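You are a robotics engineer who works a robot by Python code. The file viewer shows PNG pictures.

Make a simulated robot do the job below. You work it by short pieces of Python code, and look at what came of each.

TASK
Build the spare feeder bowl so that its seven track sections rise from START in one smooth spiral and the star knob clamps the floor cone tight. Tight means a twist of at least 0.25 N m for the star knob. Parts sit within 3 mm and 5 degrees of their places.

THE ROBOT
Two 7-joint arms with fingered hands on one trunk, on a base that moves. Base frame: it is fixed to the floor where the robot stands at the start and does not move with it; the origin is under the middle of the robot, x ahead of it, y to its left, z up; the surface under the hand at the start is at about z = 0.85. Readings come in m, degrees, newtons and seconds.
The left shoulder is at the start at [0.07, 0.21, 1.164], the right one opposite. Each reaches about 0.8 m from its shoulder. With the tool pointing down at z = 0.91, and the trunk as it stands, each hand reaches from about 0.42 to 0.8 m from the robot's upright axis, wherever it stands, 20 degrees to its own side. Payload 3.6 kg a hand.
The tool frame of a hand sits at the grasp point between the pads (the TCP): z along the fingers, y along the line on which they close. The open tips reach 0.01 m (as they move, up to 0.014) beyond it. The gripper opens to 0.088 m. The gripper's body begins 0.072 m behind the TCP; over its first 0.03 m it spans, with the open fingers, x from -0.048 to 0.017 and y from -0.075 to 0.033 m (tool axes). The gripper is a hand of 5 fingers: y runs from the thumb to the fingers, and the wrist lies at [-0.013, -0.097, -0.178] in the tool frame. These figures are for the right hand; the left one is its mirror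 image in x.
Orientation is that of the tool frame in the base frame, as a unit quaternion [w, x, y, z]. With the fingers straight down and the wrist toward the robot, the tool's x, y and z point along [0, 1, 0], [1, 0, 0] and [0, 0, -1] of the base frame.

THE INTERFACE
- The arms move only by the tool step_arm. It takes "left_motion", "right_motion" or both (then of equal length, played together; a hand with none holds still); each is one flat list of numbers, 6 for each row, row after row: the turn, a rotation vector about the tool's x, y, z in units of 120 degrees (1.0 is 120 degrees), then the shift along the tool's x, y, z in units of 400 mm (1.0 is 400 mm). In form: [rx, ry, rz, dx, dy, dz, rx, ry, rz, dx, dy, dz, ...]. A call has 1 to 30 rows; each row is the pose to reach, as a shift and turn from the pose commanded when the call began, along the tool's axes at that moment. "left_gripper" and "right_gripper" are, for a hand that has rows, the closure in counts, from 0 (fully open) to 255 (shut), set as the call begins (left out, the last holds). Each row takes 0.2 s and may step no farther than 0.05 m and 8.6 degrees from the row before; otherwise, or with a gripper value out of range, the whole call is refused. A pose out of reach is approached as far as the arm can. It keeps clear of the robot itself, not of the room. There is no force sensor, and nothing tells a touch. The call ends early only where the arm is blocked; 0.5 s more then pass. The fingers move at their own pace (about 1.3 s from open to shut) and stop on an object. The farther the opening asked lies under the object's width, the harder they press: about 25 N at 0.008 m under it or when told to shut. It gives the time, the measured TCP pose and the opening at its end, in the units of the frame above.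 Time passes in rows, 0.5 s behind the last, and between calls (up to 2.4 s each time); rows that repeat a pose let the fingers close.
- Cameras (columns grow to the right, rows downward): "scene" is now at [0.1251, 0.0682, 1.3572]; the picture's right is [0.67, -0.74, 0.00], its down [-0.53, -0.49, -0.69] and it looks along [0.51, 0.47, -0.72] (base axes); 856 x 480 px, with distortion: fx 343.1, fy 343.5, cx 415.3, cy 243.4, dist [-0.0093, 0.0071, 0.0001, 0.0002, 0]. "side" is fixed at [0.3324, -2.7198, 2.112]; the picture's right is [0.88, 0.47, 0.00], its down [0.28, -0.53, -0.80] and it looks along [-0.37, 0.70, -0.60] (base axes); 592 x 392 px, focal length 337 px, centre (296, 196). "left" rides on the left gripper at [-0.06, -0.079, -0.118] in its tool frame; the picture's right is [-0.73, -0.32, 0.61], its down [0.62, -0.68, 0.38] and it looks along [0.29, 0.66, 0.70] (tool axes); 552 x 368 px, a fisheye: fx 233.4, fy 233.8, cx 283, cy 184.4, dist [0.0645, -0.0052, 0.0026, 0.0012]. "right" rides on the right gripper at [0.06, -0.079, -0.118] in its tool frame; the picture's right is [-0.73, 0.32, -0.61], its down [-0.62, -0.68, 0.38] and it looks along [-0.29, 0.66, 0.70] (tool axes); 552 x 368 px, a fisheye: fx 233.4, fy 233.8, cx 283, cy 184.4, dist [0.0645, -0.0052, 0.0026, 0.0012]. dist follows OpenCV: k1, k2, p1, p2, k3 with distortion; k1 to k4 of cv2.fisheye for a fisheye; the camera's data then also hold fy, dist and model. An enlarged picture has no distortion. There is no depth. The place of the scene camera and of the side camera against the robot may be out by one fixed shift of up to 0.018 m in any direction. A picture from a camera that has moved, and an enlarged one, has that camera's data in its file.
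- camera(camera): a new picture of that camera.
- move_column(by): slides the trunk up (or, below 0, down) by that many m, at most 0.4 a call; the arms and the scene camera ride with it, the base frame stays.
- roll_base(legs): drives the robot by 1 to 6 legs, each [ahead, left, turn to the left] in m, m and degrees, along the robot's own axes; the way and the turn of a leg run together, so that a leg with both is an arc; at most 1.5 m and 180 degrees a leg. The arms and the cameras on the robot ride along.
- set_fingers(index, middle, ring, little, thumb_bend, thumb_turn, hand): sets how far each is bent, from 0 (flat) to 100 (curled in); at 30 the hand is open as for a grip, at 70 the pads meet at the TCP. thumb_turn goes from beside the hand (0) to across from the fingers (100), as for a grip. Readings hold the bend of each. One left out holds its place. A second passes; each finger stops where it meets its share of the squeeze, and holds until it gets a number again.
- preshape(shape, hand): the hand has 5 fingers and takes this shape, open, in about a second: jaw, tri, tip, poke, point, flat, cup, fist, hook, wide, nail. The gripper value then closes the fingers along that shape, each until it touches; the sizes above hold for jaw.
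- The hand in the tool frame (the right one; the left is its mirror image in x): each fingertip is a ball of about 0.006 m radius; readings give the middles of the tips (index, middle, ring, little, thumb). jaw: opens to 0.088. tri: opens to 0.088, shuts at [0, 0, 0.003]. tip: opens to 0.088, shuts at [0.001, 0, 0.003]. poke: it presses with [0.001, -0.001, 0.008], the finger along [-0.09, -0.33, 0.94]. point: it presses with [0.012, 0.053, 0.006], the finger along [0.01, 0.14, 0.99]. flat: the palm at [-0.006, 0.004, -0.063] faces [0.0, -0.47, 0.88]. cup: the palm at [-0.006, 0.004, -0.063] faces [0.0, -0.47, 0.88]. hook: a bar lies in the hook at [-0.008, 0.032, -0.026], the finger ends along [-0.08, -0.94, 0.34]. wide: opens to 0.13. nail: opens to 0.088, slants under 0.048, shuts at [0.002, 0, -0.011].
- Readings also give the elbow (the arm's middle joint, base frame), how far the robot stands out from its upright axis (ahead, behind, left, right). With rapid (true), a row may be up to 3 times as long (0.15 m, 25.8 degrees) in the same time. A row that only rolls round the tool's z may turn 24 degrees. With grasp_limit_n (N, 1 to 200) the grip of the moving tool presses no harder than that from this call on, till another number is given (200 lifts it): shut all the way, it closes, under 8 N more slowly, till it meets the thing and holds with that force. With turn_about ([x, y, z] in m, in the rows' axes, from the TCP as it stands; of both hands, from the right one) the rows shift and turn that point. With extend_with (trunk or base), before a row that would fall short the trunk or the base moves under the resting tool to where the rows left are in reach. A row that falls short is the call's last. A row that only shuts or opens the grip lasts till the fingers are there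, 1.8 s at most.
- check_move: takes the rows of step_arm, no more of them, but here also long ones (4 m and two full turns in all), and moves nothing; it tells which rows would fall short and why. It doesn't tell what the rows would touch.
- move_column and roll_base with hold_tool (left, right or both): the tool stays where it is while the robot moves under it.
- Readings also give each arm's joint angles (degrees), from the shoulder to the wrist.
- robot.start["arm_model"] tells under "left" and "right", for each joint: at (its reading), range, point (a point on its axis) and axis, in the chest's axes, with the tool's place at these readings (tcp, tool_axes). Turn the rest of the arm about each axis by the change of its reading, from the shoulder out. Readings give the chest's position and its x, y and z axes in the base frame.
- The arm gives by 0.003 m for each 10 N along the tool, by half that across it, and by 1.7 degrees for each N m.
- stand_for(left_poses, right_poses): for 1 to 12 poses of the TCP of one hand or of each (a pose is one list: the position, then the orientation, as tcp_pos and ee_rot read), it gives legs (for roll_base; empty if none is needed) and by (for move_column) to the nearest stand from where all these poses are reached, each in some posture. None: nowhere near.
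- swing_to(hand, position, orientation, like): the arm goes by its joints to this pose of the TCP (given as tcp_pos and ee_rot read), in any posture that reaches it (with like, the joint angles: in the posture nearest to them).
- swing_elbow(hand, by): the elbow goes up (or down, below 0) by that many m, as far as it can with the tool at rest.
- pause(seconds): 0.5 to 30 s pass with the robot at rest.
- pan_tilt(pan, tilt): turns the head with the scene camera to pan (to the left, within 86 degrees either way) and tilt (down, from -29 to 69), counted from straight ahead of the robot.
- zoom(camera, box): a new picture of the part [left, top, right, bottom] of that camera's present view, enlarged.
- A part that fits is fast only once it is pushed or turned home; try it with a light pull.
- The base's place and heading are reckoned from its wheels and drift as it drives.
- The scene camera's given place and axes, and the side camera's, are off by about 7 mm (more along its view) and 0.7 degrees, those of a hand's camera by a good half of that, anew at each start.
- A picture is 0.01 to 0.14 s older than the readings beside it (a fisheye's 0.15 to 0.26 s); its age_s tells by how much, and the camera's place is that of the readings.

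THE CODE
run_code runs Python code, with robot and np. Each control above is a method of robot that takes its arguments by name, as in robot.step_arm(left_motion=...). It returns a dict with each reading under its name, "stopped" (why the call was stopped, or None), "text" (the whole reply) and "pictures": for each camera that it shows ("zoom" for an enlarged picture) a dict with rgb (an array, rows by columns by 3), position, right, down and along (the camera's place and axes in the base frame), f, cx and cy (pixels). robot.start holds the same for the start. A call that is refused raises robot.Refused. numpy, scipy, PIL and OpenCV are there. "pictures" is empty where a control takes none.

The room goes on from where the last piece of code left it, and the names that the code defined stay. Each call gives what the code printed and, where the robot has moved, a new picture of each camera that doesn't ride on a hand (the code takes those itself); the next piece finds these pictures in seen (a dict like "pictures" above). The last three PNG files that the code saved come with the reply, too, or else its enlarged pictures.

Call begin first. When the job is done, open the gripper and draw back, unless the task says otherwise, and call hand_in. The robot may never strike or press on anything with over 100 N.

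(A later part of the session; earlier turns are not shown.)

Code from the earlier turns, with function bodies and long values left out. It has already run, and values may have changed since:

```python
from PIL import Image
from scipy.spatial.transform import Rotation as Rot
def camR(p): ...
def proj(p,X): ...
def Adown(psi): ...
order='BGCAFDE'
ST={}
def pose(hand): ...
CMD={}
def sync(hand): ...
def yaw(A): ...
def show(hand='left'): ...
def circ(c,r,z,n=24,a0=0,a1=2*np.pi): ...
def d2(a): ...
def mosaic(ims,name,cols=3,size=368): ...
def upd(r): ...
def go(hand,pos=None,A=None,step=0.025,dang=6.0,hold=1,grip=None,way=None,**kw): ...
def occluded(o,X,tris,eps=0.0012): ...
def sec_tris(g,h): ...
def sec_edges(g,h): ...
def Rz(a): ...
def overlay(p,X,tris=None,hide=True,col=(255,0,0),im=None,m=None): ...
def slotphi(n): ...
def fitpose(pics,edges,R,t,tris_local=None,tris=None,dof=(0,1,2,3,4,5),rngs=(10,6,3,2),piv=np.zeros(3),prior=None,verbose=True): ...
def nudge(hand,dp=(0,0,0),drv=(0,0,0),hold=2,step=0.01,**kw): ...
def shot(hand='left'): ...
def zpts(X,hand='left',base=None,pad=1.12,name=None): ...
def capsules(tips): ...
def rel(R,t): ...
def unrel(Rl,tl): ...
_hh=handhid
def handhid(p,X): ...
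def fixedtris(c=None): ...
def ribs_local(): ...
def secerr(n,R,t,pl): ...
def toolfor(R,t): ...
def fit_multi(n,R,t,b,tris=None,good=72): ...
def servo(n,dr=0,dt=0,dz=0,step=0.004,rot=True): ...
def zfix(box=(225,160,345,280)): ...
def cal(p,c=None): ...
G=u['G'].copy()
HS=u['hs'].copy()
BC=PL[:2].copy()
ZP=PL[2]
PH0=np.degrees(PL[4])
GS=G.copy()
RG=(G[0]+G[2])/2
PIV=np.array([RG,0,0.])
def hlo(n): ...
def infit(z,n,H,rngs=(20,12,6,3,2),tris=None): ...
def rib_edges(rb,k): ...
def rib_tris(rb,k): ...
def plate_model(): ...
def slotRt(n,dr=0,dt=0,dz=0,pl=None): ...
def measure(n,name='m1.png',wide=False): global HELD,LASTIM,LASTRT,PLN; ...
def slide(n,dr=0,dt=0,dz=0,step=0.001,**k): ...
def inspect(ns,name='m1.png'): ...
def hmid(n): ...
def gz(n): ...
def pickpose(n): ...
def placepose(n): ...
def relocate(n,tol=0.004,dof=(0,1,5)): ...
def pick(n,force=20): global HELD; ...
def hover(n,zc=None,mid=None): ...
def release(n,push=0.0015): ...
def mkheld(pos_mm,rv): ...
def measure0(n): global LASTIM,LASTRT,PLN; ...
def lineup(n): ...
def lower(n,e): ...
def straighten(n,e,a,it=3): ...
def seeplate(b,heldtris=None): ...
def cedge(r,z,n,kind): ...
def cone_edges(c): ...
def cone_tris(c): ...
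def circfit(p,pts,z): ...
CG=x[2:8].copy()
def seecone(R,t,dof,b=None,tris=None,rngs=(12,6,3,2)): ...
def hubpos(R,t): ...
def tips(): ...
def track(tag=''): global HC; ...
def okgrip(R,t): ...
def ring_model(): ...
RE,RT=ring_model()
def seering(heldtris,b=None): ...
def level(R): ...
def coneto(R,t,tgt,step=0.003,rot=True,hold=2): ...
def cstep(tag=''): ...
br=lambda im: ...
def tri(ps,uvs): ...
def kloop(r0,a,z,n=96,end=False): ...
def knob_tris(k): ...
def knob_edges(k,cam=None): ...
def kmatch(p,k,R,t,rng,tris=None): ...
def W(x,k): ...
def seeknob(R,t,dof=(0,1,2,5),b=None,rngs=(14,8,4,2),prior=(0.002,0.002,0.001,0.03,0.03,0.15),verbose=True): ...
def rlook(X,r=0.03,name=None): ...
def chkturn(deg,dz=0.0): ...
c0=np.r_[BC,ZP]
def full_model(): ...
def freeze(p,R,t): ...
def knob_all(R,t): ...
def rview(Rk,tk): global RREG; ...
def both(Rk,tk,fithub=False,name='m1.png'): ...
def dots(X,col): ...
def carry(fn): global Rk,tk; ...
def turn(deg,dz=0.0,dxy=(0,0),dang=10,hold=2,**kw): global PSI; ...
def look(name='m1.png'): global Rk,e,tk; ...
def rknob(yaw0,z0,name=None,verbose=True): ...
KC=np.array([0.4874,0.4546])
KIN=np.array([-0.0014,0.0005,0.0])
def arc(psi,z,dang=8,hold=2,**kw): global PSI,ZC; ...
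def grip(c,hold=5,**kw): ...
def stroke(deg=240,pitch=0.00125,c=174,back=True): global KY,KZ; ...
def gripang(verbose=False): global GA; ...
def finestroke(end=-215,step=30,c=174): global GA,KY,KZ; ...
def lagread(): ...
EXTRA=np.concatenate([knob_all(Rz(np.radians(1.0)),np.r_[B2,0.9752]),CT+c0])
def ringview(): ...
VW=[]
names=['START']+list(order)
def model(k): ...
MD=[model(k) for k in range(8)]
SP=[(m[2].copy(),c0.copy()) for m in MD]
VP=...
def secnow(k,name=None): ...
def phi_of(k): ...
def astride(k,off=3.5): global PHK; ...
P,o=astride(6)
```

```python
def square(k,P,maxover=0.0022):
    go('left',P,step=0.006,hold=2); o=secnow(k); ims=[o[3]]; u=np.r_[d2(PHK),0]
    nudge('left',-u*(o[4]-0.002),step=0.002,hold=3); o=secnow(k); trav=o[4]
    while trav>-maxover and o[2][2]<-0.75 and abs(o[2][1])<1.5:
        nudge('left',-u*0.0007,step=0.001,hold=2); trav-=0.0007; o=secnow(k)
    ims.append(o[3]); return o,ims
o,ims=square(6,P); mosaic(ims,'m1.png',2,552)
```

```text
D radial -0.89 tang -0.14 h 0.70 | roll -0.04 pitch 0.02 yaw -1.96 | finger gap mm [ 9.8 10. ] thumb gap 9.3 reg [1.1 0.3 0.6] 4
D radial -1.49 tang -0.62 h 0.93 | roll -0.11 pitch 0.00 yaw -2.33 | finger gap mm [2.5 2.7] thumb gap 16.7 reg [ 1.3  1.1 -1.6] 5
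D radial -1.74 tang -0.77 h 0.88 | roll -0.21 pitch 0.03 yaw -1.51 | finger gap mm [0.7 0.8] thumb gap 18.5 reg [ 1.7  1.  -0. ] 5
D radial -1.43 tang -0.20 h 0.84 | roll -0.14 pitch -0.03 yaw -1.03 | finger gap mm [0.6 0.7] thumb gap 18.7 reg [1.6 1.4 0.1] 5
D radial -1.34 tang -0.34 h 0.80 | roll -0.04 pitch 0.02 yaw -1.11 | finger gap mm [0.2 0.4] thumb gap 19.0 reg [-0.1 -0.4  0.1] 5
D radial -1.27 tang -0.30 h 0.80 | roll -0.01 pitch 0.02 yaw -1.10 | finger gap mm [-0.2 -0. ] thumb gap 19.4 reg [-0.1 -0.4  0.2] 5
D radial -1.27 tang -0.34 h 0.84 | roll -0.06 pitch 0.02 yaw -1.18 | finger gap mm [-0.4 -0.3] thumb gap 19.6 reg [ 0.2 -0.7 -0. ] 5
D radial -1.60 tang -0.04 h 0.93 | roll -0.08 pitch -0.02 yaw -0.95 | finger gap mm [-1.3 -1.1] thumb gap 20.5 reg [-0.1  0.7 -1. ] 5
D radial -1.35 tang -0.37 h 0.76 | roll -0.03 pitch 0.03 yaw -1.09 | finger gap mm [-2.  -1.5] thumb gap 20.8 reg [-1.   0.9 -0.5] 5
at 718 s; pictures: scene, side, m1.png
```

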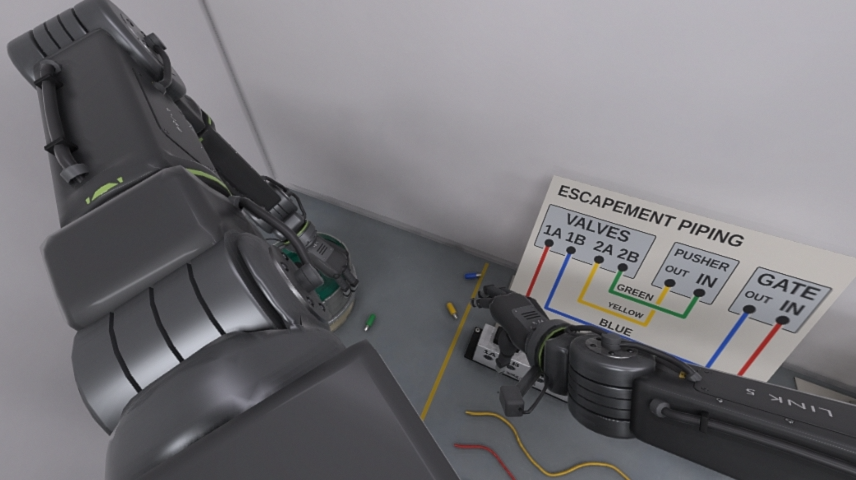

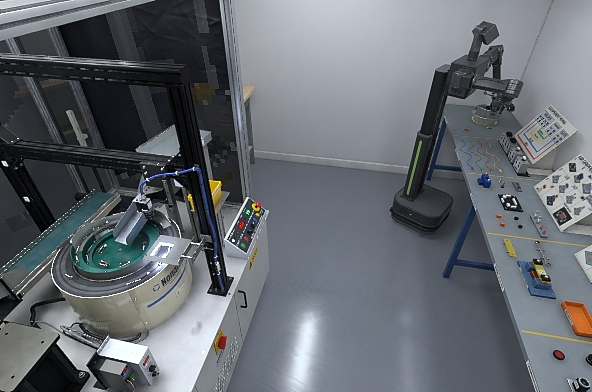

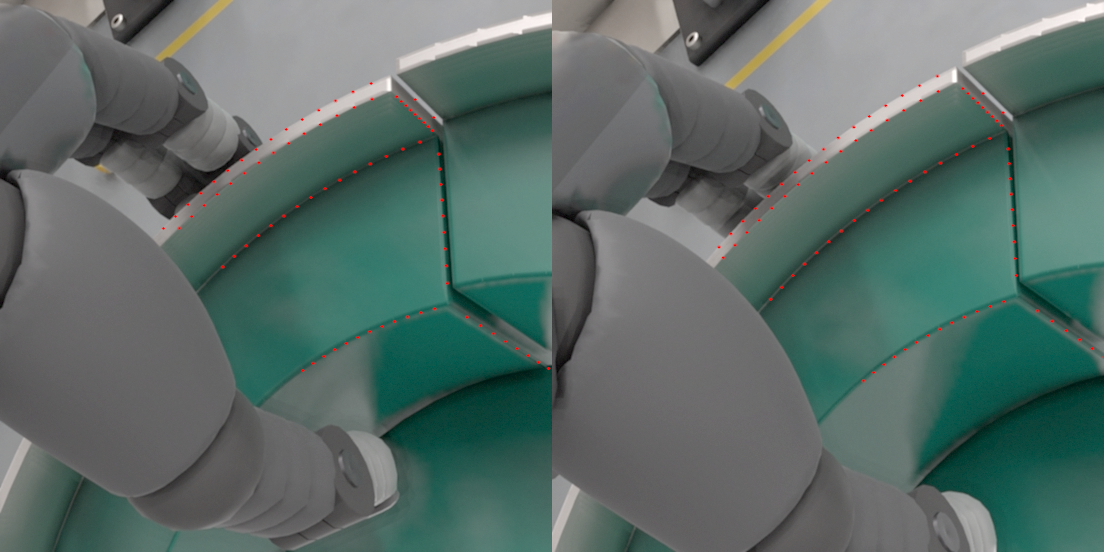

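```python
def leave(k,P):
    go('left',P,step=0.003,hold=2); o=secnow(k); go('left',P+[0,0,0.04],step=0.008,hold=2); o=secnow(k); SP[k]=o[0]; return o
o=leave(6,P); i0=o[3]
P,o=astride(5); print('--')
def square(k,P,maxover=0.001):
    go('left',P,step=0.006,hold=2); o=secnow(k); ims=[o[3]]; u=np.r_[d2(PHK),0]
    nudge('left',-u*(o[4]-0.003),step=0.002,hold=3); o=secnow(k); trav=o[4]
    while trav>-maxover and o[2][2]<-0.4 and abs(o[2][1])<1.5:
        nudge('left',-u*0.0007,step=0.001,hold=2); trav-=0.0007; o=secnow(k)
    ims.append(o[3]); return o,ims
assert o[4]>0.007
o,ims=square(5,P); print('--'); o=leave(5,P); mosaic([i0]+ims+[o[3]],'m1.png',2,500)
```

```text
D radial -0.62 tang -0.80 h 0.48 | roll 0.18 pitch 0.01 yaw -2.19 | finger gap mm [8.2 9.2] thumb gap 10.1 reg [-0.3  0.4 -0.2] 4
D radial -0.90 tang -0.34 h 0.61 | roll -0.10 pitch -0.04 yaw -0.81 | finger gap mm [ 9.4 10.4] thumb gap 8.9 reg [ 1.   0.7 -0.2] 5
left pos [0.5738 0.4143 1.0453] yaw -25.16 err mm [ 1.8 -0.3  0.3] rot err [ 0.    0.   -0.32] w 0.0512 q [25.7, 117.1, -89.3, 109.3, 34.2, 18.0, 46.3] elb uvz [0.4596 0.308  1.4785] chest z 1.3784
F radial -0.06 tang -0.32 h 0.53 | roll -0.31 pitch -0.39 yaw -1.75 | finger gap mm [ 9.5 10.5] thumb gap 8.8 reg [-0.6  1.1 -0. ] 5
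--
F radial -0.35 tang -0.22 h 0.56 | roll -0.23 pitch -0.34 yaw -1.50 | finger gap mm [ 8.9 10. ] thumb gap 9.3 reg [ 0.  -0.5 -0.9] 4
F radial -0.40 tang -0.30 h 0.60 | roll -0.15 pitch -0.35 yaw -1.60 | finger gap mm [4. 5.] thumb gap 14.3 reg [ 1.   1.2 -1.8] 5
F radial -0.46 tang -0.37 h 0.56 | roll -0.24 pitch -0.35 yaw -1.22 | finger gap mm [3.2 4.3] thumb gap 15.0 reg [-0.1  1.3 -0. ] 5
F radial -0.60 tang -0.26 h 0.61 | roll -0.18 pitch -0.35 yaw -1.03 | finger gap mm [3. 4.] thumb gap 15.3 reg [ 0.1  1.1 -0.1] 5
F radial -0.52 tang -0.37 h 0.56 | roll -0.32 pitch -0.38 yaw -1.02 | finger gap mm [2.4 3.6] thumb gap 15.8 reg [ 0.5  0.6 -0.3] 5
F radial -0.57 tang -0.38 h 0.61 | roll -0.28 pitch -0.38 yaw -1.08 | finger gap mm [1.5 2.5] thumb gap 16.8 reg [0.5 0.8 0. ] 5
F radial -0.54 tang -0.30 h 0.65 | roll -0.15 pitch -0.36 yaw -1.07 | finger gap mm [0.3 1.3] thumb gap 18.0 reg [ 1.6  0.6 -0.5] 5
F radial -0.74 tang -0.22 h 0.67 | roll -0.30 pitch -0.38 yaw -0.99 | finger gap mm [-1.4 -0.4] thumb gap 19.7 reg [-0.5  1.1 -0.5] 5
F radial -0.62 tang -0.42 h 0.67 | roll -0.24 pitch -0.37 yaw -1.06 | finger gap mm [-1.8 -0.9] thumb gap 20.2 reg [0.5 1.6 0.2] 5
F radial -0.56 tang -0.58 h 0.63 | roll -0.30 pitch -0.36 yaw -1.20 | finger gap mm [-2.2 -1.2] thumb gap 20.6 reg [0.6 0.9 0.3] 5
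--
F radial -0.12 tang -0.73 h 0.51 | roll -0.11 pitch -0.42 yaw -0.94 | finger gap mm [7.9 9. ] thumb gap 10.4 reg [1.7 0.4 0.4] 4
F radial -0.64 tang -0.76 h 0.54 | roll -0.35 pitch -0.37 yaw 0.93 | finger gap mm [8.5 9.5] thumb gap 9.8 reg [ 0.1  0.1 -0.9] 5
at 739 s; pictures: scene, side, m1.png
```

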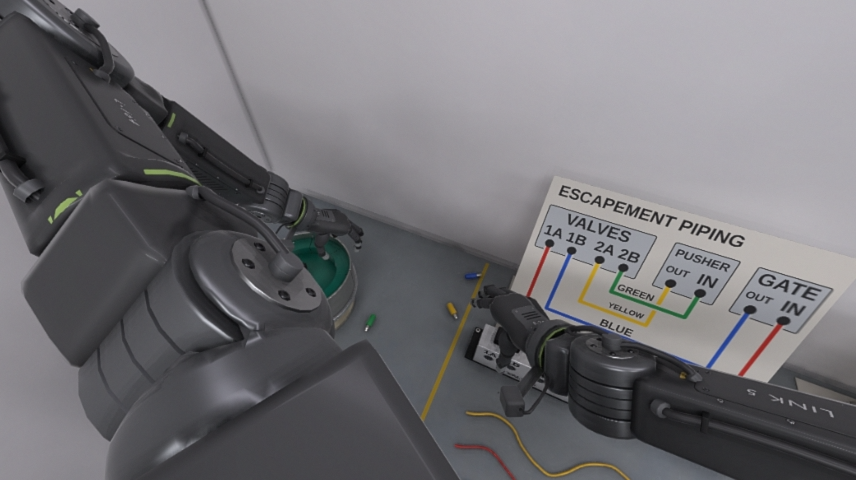

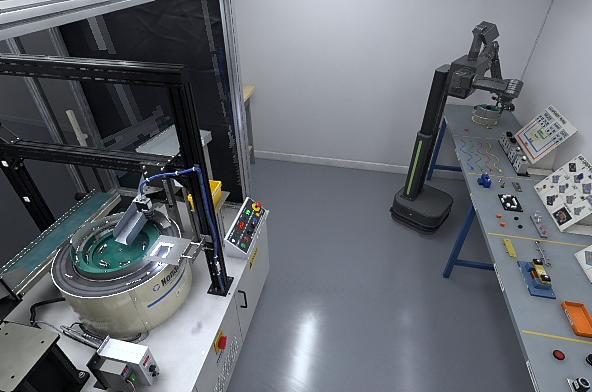

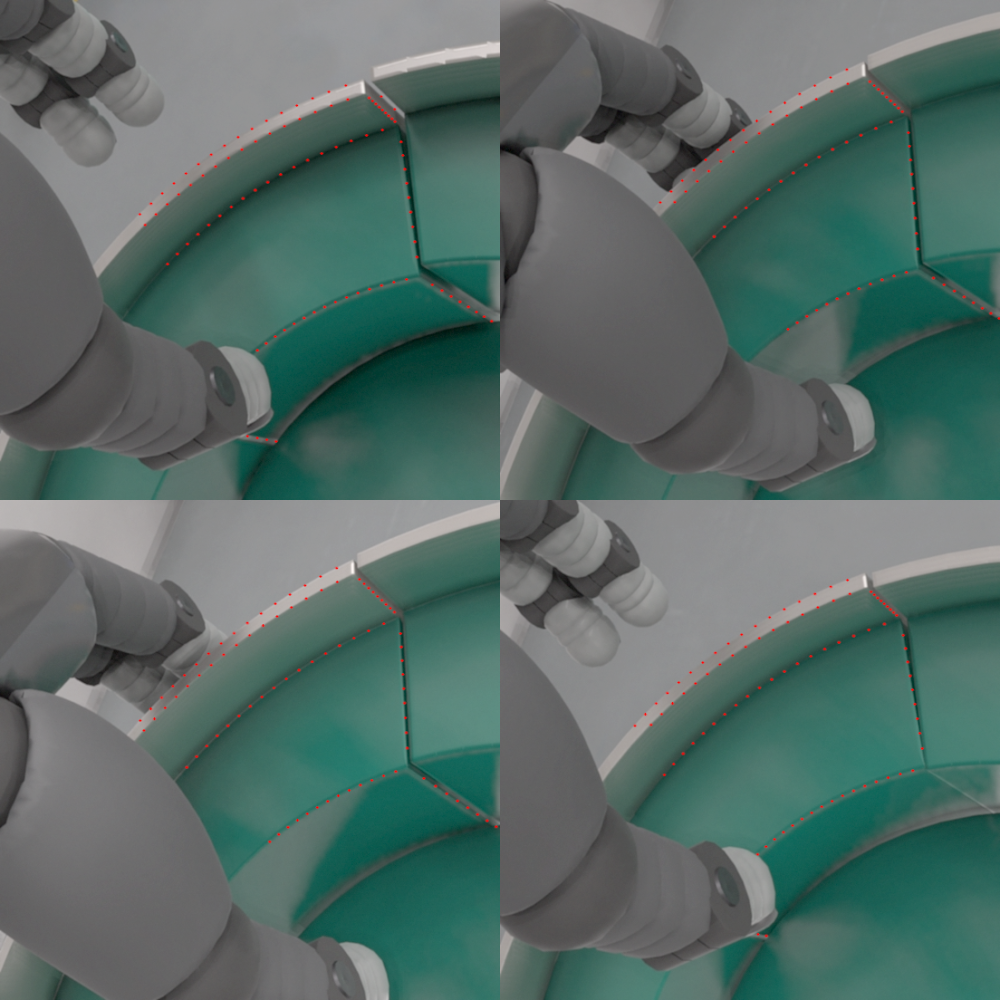

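```python
P,o=astride(7); assert o[4]>0.007; print('--')
def square2(k,P):
    go('left',P,step=0.006,hold=2); o=secnow(k); ims=[o[3]]; u=np.r_[d2(PHK),0]
    nudge('left',-u*(o[4]-0.003),step=0.002,hold=3); o=secnow(k)
    for i in range(7):
        if o[4]<-0.0015 or abs(o[2][1])>1.5: break
        nudge('left',-u*0.0008,step=0.001,hold=2); o=secnow(k)
    ims.append(o[3]); return o,ims
o,ims=square2(7,P); print('--'); o=leave(7,P); mosaic(ims+[o[3]],'m1.png',3,500)
```

```text
left pos [0.4491 0.3691 1.0458] yaw -114.96 err mm [1.7 0.3 0.8] rot err [ 0.06 -0.25 -0.12] w 0.0511 q [4.1, 118.2, -75.6, 111.5, -21.5, 48.2, 20.9] elb uvz [0.4987 0.2844 1.4957] chest z 1.3768
E radial -0.74 tang 0.47 h 0.37 | roll 0.10 pitch 0.47 yaw -1.27 | finger gap mm [ 9.5 10.6] thumb gap 8.7 reg [ 1.8  0.3 -1.1] 5
--
E radial -0.84 tang 0.24 h 0.49 | roll 0.27 pitch 0.54 yaw -1.24 | finger gap mm [ 9.5 10.6] thumb gap 8.7 reg [ 0.4 -0.2 -0.1] 4
E radial -0.93 tang 0.41 h 0.53 | roll 0.19 pitch 0.53 yaw -1.26 | finger gap mm [4.  5.1] thumb gap 14.3 reg [0.9 0.6 0.1] 5
E radial -0.97 tang 0.34 h 0.51 | roll 0.14 pitch 0.53 yaw -1.06 | finger gap mm [3.8 4.9] thumb gap 14.5 reg [1.1 0.6 0.1] 5
E radial -1.15 tang 0.32 h 0.54 | roll 0.26 pitch 0.51 yaw -0.53 | finger gap mm [1.6 2.7] thumb gap 16.7 reg [ 0.8  0.5 -0.5] 5
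E radial -1.29 tang 0.36 h 0.66 | roll 0.20 pitch 0.47 yaw -0.47 | finger gap mm [0.6 1.7] thumb gap 17.6 reg [-0.2  1.4 -0.4] 5
E radial -1.26 tang 0.36 h 0.59 | roll 0.11 pitch 0.52 yaw -0.71 | finger gap mm [0.1 1.1] thumb gap 18.2 reg [0.8 1.  0. ] 5
E radial -1.13 tang 0.17 h 0.47 | roll 0.30 pitch 0.54 yaw -0.63 | finger gap mm [-0.4  0.6] thumb gap 18.7 reg [0.7 0.7 0.1] 5
E radial -0.76 tang 0.53 h 0.25 | roll 0.10 pitch 0.62 yaw -1.20 | finger gap mm [-1.5 -0.3] thumb gap 19.7 reg [ 1.6  0.1 -0.2] 5
E radial -1.18 tang 0.71 h 0.50 | roll 0.14 pitch 0.51 yaw -0.37 | finger gap mm [-1.2 -0.9] thumb gap 20.2 reg [ 2.  -0.2 -0.2] 5
--
E radial -0.91 tang 0.00 h 0.22 | roll 0.60 pitch 0.56 yaw -1.03 | finger gap mm [6.4 8.5] thumb gap 10.8 reg [-0.6 -0.5 -0.2] 4
E radial -0.87 tang -0.61 h 0.41 | roll -0.02 pitch 0.45 yaw 0.86 | finger gap mm [ 8. 10.] thumb gap 9.3 reg [ 1.   0.7 -1. ] 5
at 758 s; pictures: scene, side, m1.png
```

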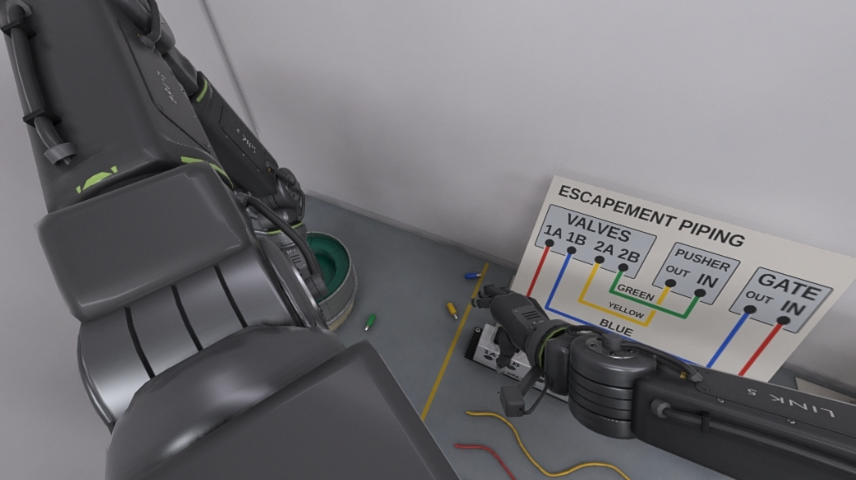

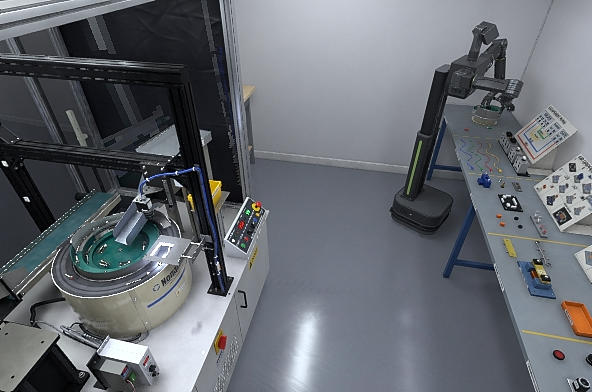

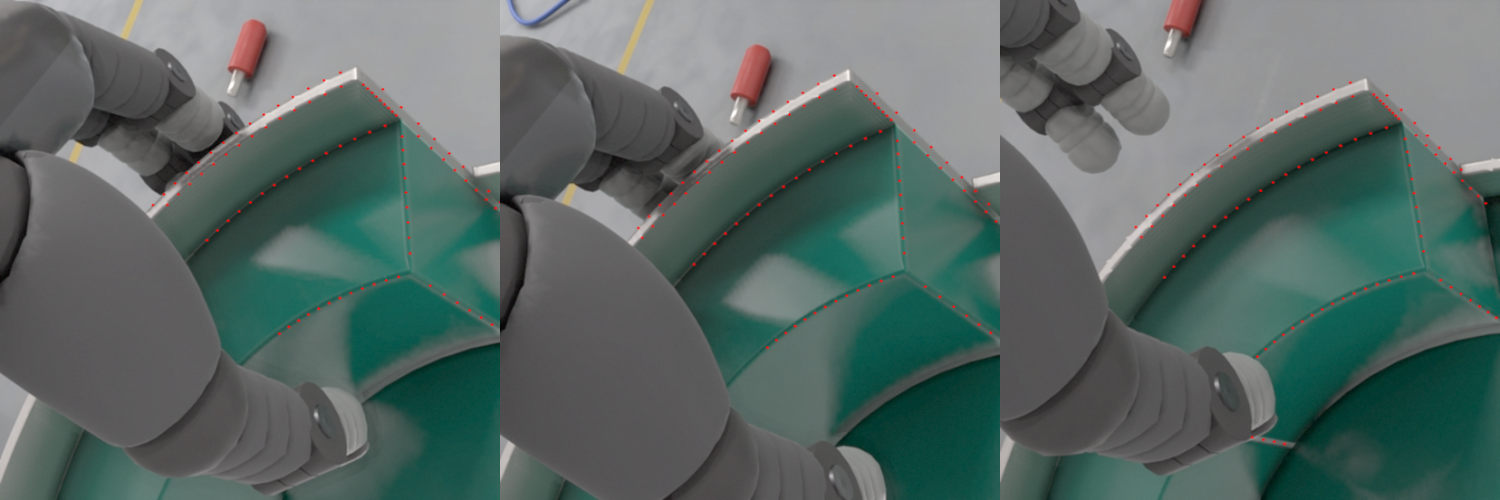

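```python
p,A0=CMD['left']; PSI=-150; ZC=1.068
go('left',way=[(np.r_[p[:2],ZC],A0),(np.r_[KC,ZC]-Adown(PSI)@KIN,Adown(PSI))],step=0.015,dang=6,grip=70,hold=2)
VW=[]
for ps in(-150,-100,-50,0):
    arc(ps,ZC,dang=8,hold=3); VW.append(ringview())
    if ps==-50:
        z=zpts(np.vstack([circ(BC,0.125,ZP),circ(BC,0.115,ZP+0.075)]),pad=1.02); top=br(z['rgb'])
show('left')
def multifit():
    global SP,VP
    SP=[(m[2].copy(),c0.copy()) for m in MD]; VP=[(R,t) for _,R,t in VW]
    for it in range(3):
        FZ=[{k:freeze(p,*vp) for k,p in v[0].items()} for v,vp in zip(VW,VP)]
        for k in range(8):
            pics=[f[k] for f in FZ if k in f]; oth=np.concatenate([EXTRA]+[MD[j][1]@SP[j][0].T+SP[j][1] for j in range(8) if j!=k])
            SP[k]=fitpose(pics,MD[k][0],*SP[k],MD[k][1],oth,piv=PIV,rngs=(10,5,2) if it==0 else (4,2),prior=[0.002]*3+[0.02]*3,verbose=False)
            if it==2:
                Rd=MD[k][2]; R,t=SP[k]; e_=Rd.T@(t+R@PIV-c0-Rd@PIV); a=np.degrees(Rot.from_matrix(Rd.T@R).as_rotvec())
                print(names[k],'views',len(pics),'radial %.2f tang %.2f height %.2f | roll %.2f pitch %.2f yaw %.2f'%(*(e_*1000),*a))
        if it<2:
            Eall=tuple(np.concatenate(x) for x in zip(*[(MD[k][0][0]@SP[k][0].T+SP[k][1]-c0,MD[k][0][1]@SP[k][0].T,MD[k][0][2]) for k in range(8)]))
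            Tall=np.concatenate([MD[k][1]@SP[k][0].T+SP[k][1]-c0 for k in range(8)])
            VP=[fitpose(list(v[0].values()),Eall,*vp,Tall,EXTRA,rngs=(4,2),prior=[0.001]*3+[0.004]*3,verbose=False) for v,vp in zip(VW,VP)]
multifit()
z=rlook(np.r_[BC,ZP+0.04],0.125)
mosaic([top,br(z['rgb'])],'m1.png',2,552)
mosaic([br(VW[3][0][k]['rgb']) for k in (4,5,6,7) if k in VW[3][0]],'m2.png',2,500)
```

```text
fit n 662 med px 0.80 inl 0.58 sd(mm,mrad) [0.02 0.02 0.06 0.72 0.69 4.8 ]
  view -150 pics [0, 1, 2, 3, 4, 5, 7] ring pose [-0.4 -0.4 -0.4] [0.32 0.37 0.07]
  fit n 731 med px 0.77 inl 0.63 sd(mm,mrad) [0.02 0.02 0.06 0.66 0.86 5.45]
  view -100 pics [0, 1, 2, 3, 4, 6, 7] ring pose [ 0.2  1.  -0.7] [ 0.9   0.56 -0.09]
  fit n 801 med px 0.85 inl 0.58 sd(mm,mrad) [0.02 0.01 0.06 0.69 0.89 5.82]
  view -50 pics [0, 1, 2, 3, 5, 6, 7] ring pose [ 1.7  0.9 -1.7] [ 0.36 -0.42 -0.14]
  fit n 769 med px 0.84 inl 0.58 sd(mm,mrad) [0.01 0.02 0.06 0.58 0.63 5.91]
  view 0 pics [0, 1, 2, 4, 5, 6, 7] ring pose [ 1.6  1.2 -1.5] [-0.3  -0.29  0.05]
left pos [0.4902 0.4571 1.0691] yaw -0.16 err mm [3.3 1.1 1.1] rot err [ 0.24  0.08 -0.16] w 0.0633 q [42.8, 131.4, -109.9, 117.9, 60.4, 11.7, 28.3] elb uvz [0.371  0.3161 1.506 ] chest z 1.3789
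START views 4 radial -0.19 tang 0.40 height 0.57 | roll 0.49 pitch -0.21 yaw -0.04
B views 4 radial 0.32 tang 0.11 height 0.12 | roll -0.28 pitch -0.80 yaw 0.39
G views 4 radial -0.32 tang 0.76 height 0.02 | roll 0.19 pitch 0.62 yaw 0.80
C views 3 radial -0.29 tang 0.78 height -0.04 | roll -0.37 pitch 0.45 yaw 0.74
A views 3 radial 0.16 tang -0.35 height 0.14 | roll -0.34 pitch -0.17 yaw -1.20
F views 3 radial -0.37 tang -0.52 height 0.73 | roll -0.64 pitch -0.39 yaw 0.98
D views 3 radial -0.58 tang 1.44 height 0.51 | roll 1.45 pitch 0.30 yaw 0.23
E views 4 radial -0.18 tang -0.39 height 0.24 | roll -0.40 pitch 0.17 yaw 0.92
at 768 s; pictures: scene, side, m1.png, m2.png
```

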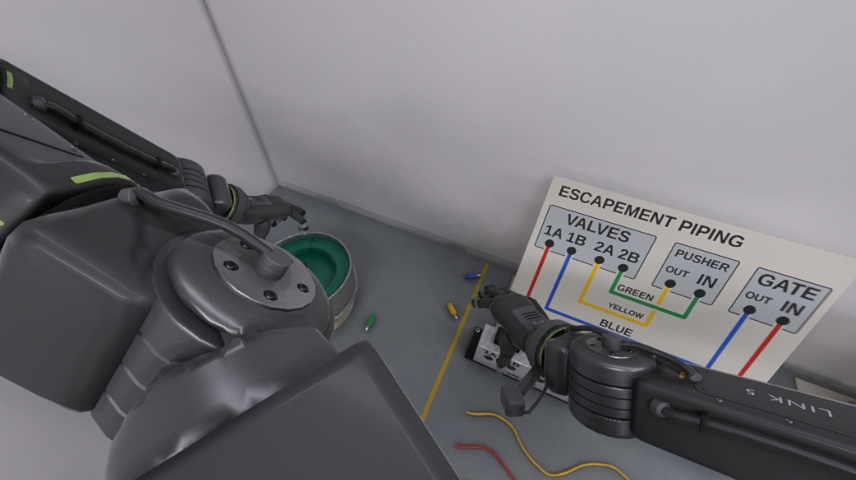

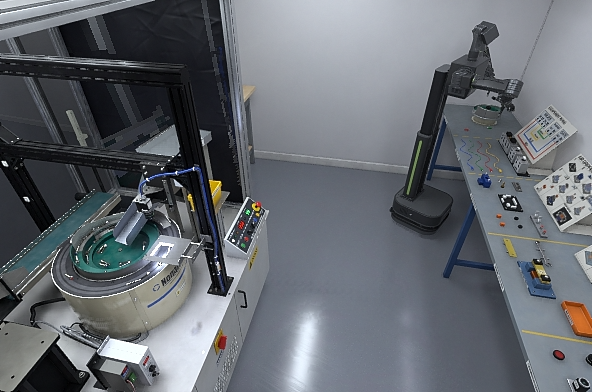

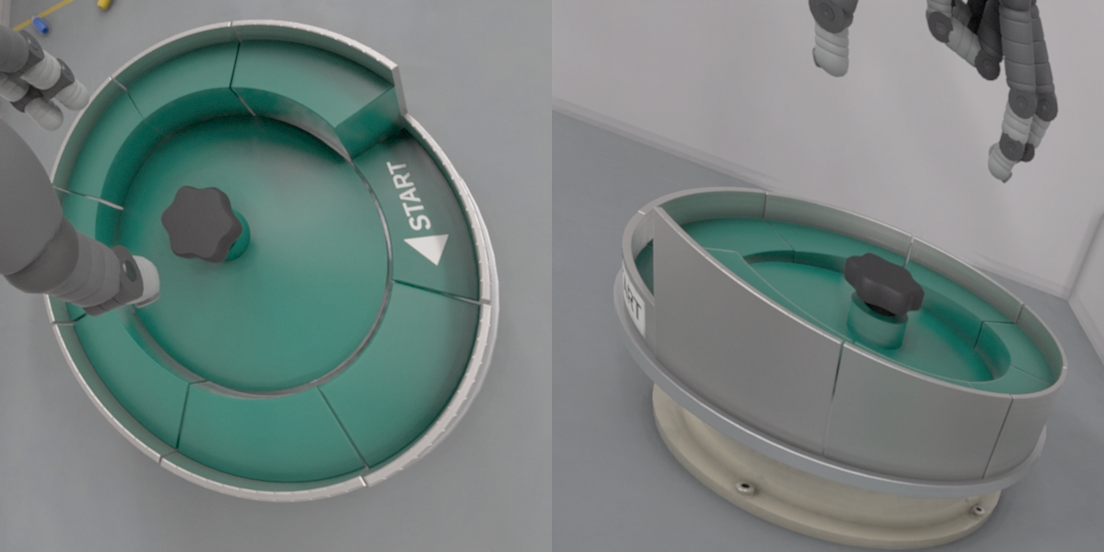

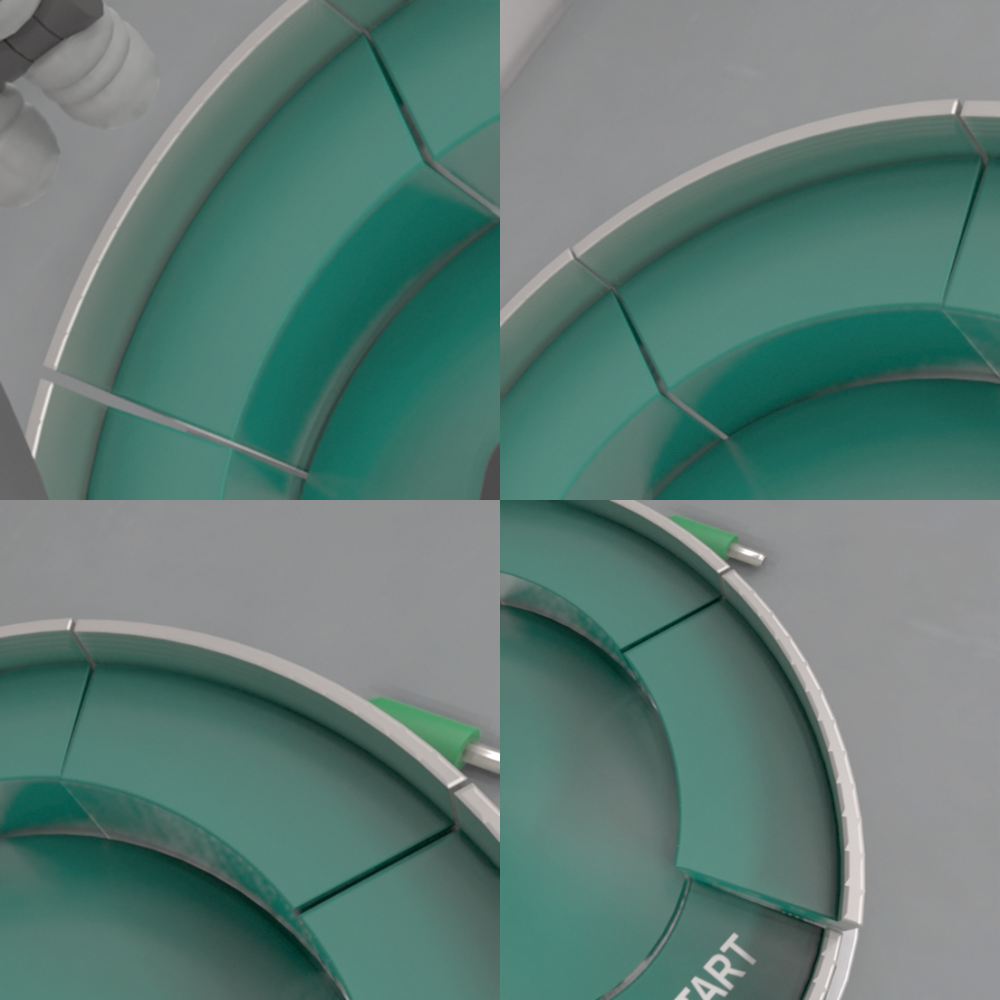

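```python
go('left',CMD['left'][0]+[0,0,0.03],grip=0,step=0.01,hold=5); show('left'); show('right')
KY,KZ,i1=rknob(1.0,0.9752)
r=upd(robot.roll_base(legs=[[-0.12,0,0]])); print(r['stopped'],{k:v for k,v in r.items() if 'base' in k or 'tcp_pos' in k or 'width' in k})
sync('left'); sync('right')
L=robot.camera(camera='left')['pictures']['left']['rgb']; Rr=robot.camera(camera='right')['pictures']['right']['rgb']
Image.fromarray(np.vstack([L,Rr])).save('m1.png')
```

```text
left pos [0.4889 0.4563 1.0992] yaw -0.16 err mm [2.  0.3 1.2] rot err [ 0.24  0.08 -0.16] w 0.0875 q [34.4, 135.0, -104.2, 120.0, 58.9, 15.4, 33.7] elb uvz [0.377  0.2978 1.5398] chest z 1.3789
right pos [0.5813 0.0681 1.0903] yaw 57.28 err mm [ 1.3 -1.9  0.3] rot err [0.   0.04 0.07] w 0.0878 q [93.8, 0.1, -119.3, 110.2, 25.4, -29.1, 86.3] elb uvz [ 0.4298 -0.4616  1.3848] chest z 1.3789
R-cam: knob top z 0.9752 gap 0.46 mm yaw 1.0 dx -0.02 n 132 med 0.48
None {'left_tcp_pos': [0.3769, 0.4839, 1.098], 'left_grip_width': 0.0875, 'right_tcp_pos': [0.4667, 0.0947, 1.0896], 'right_grip_width': 0.0878}
at 772 s; pictures: scene, side, m1.png
```

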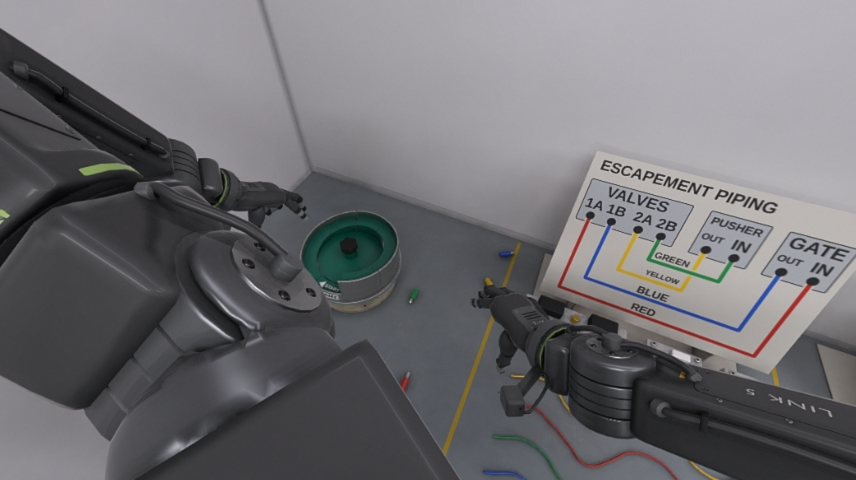

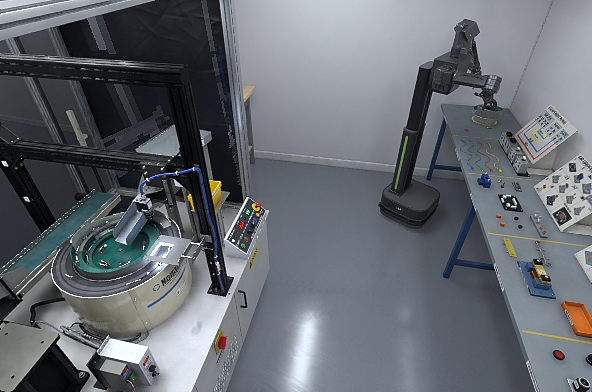

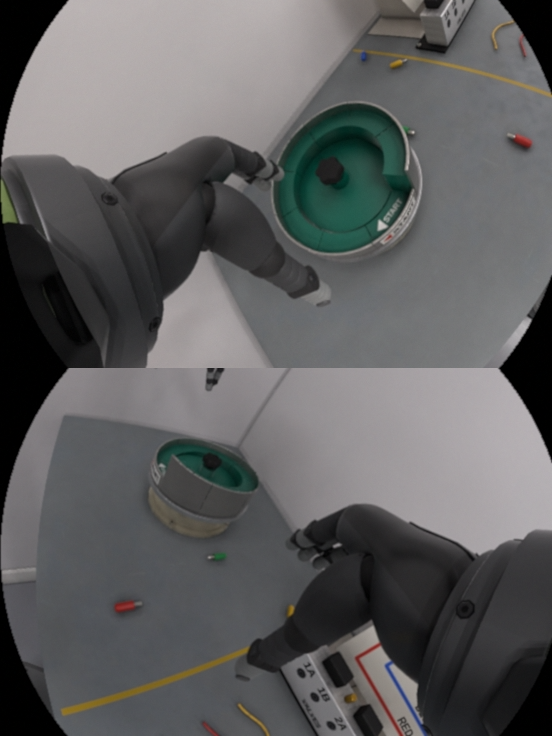

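Request:
hand_in()

```text
Handed in.
```

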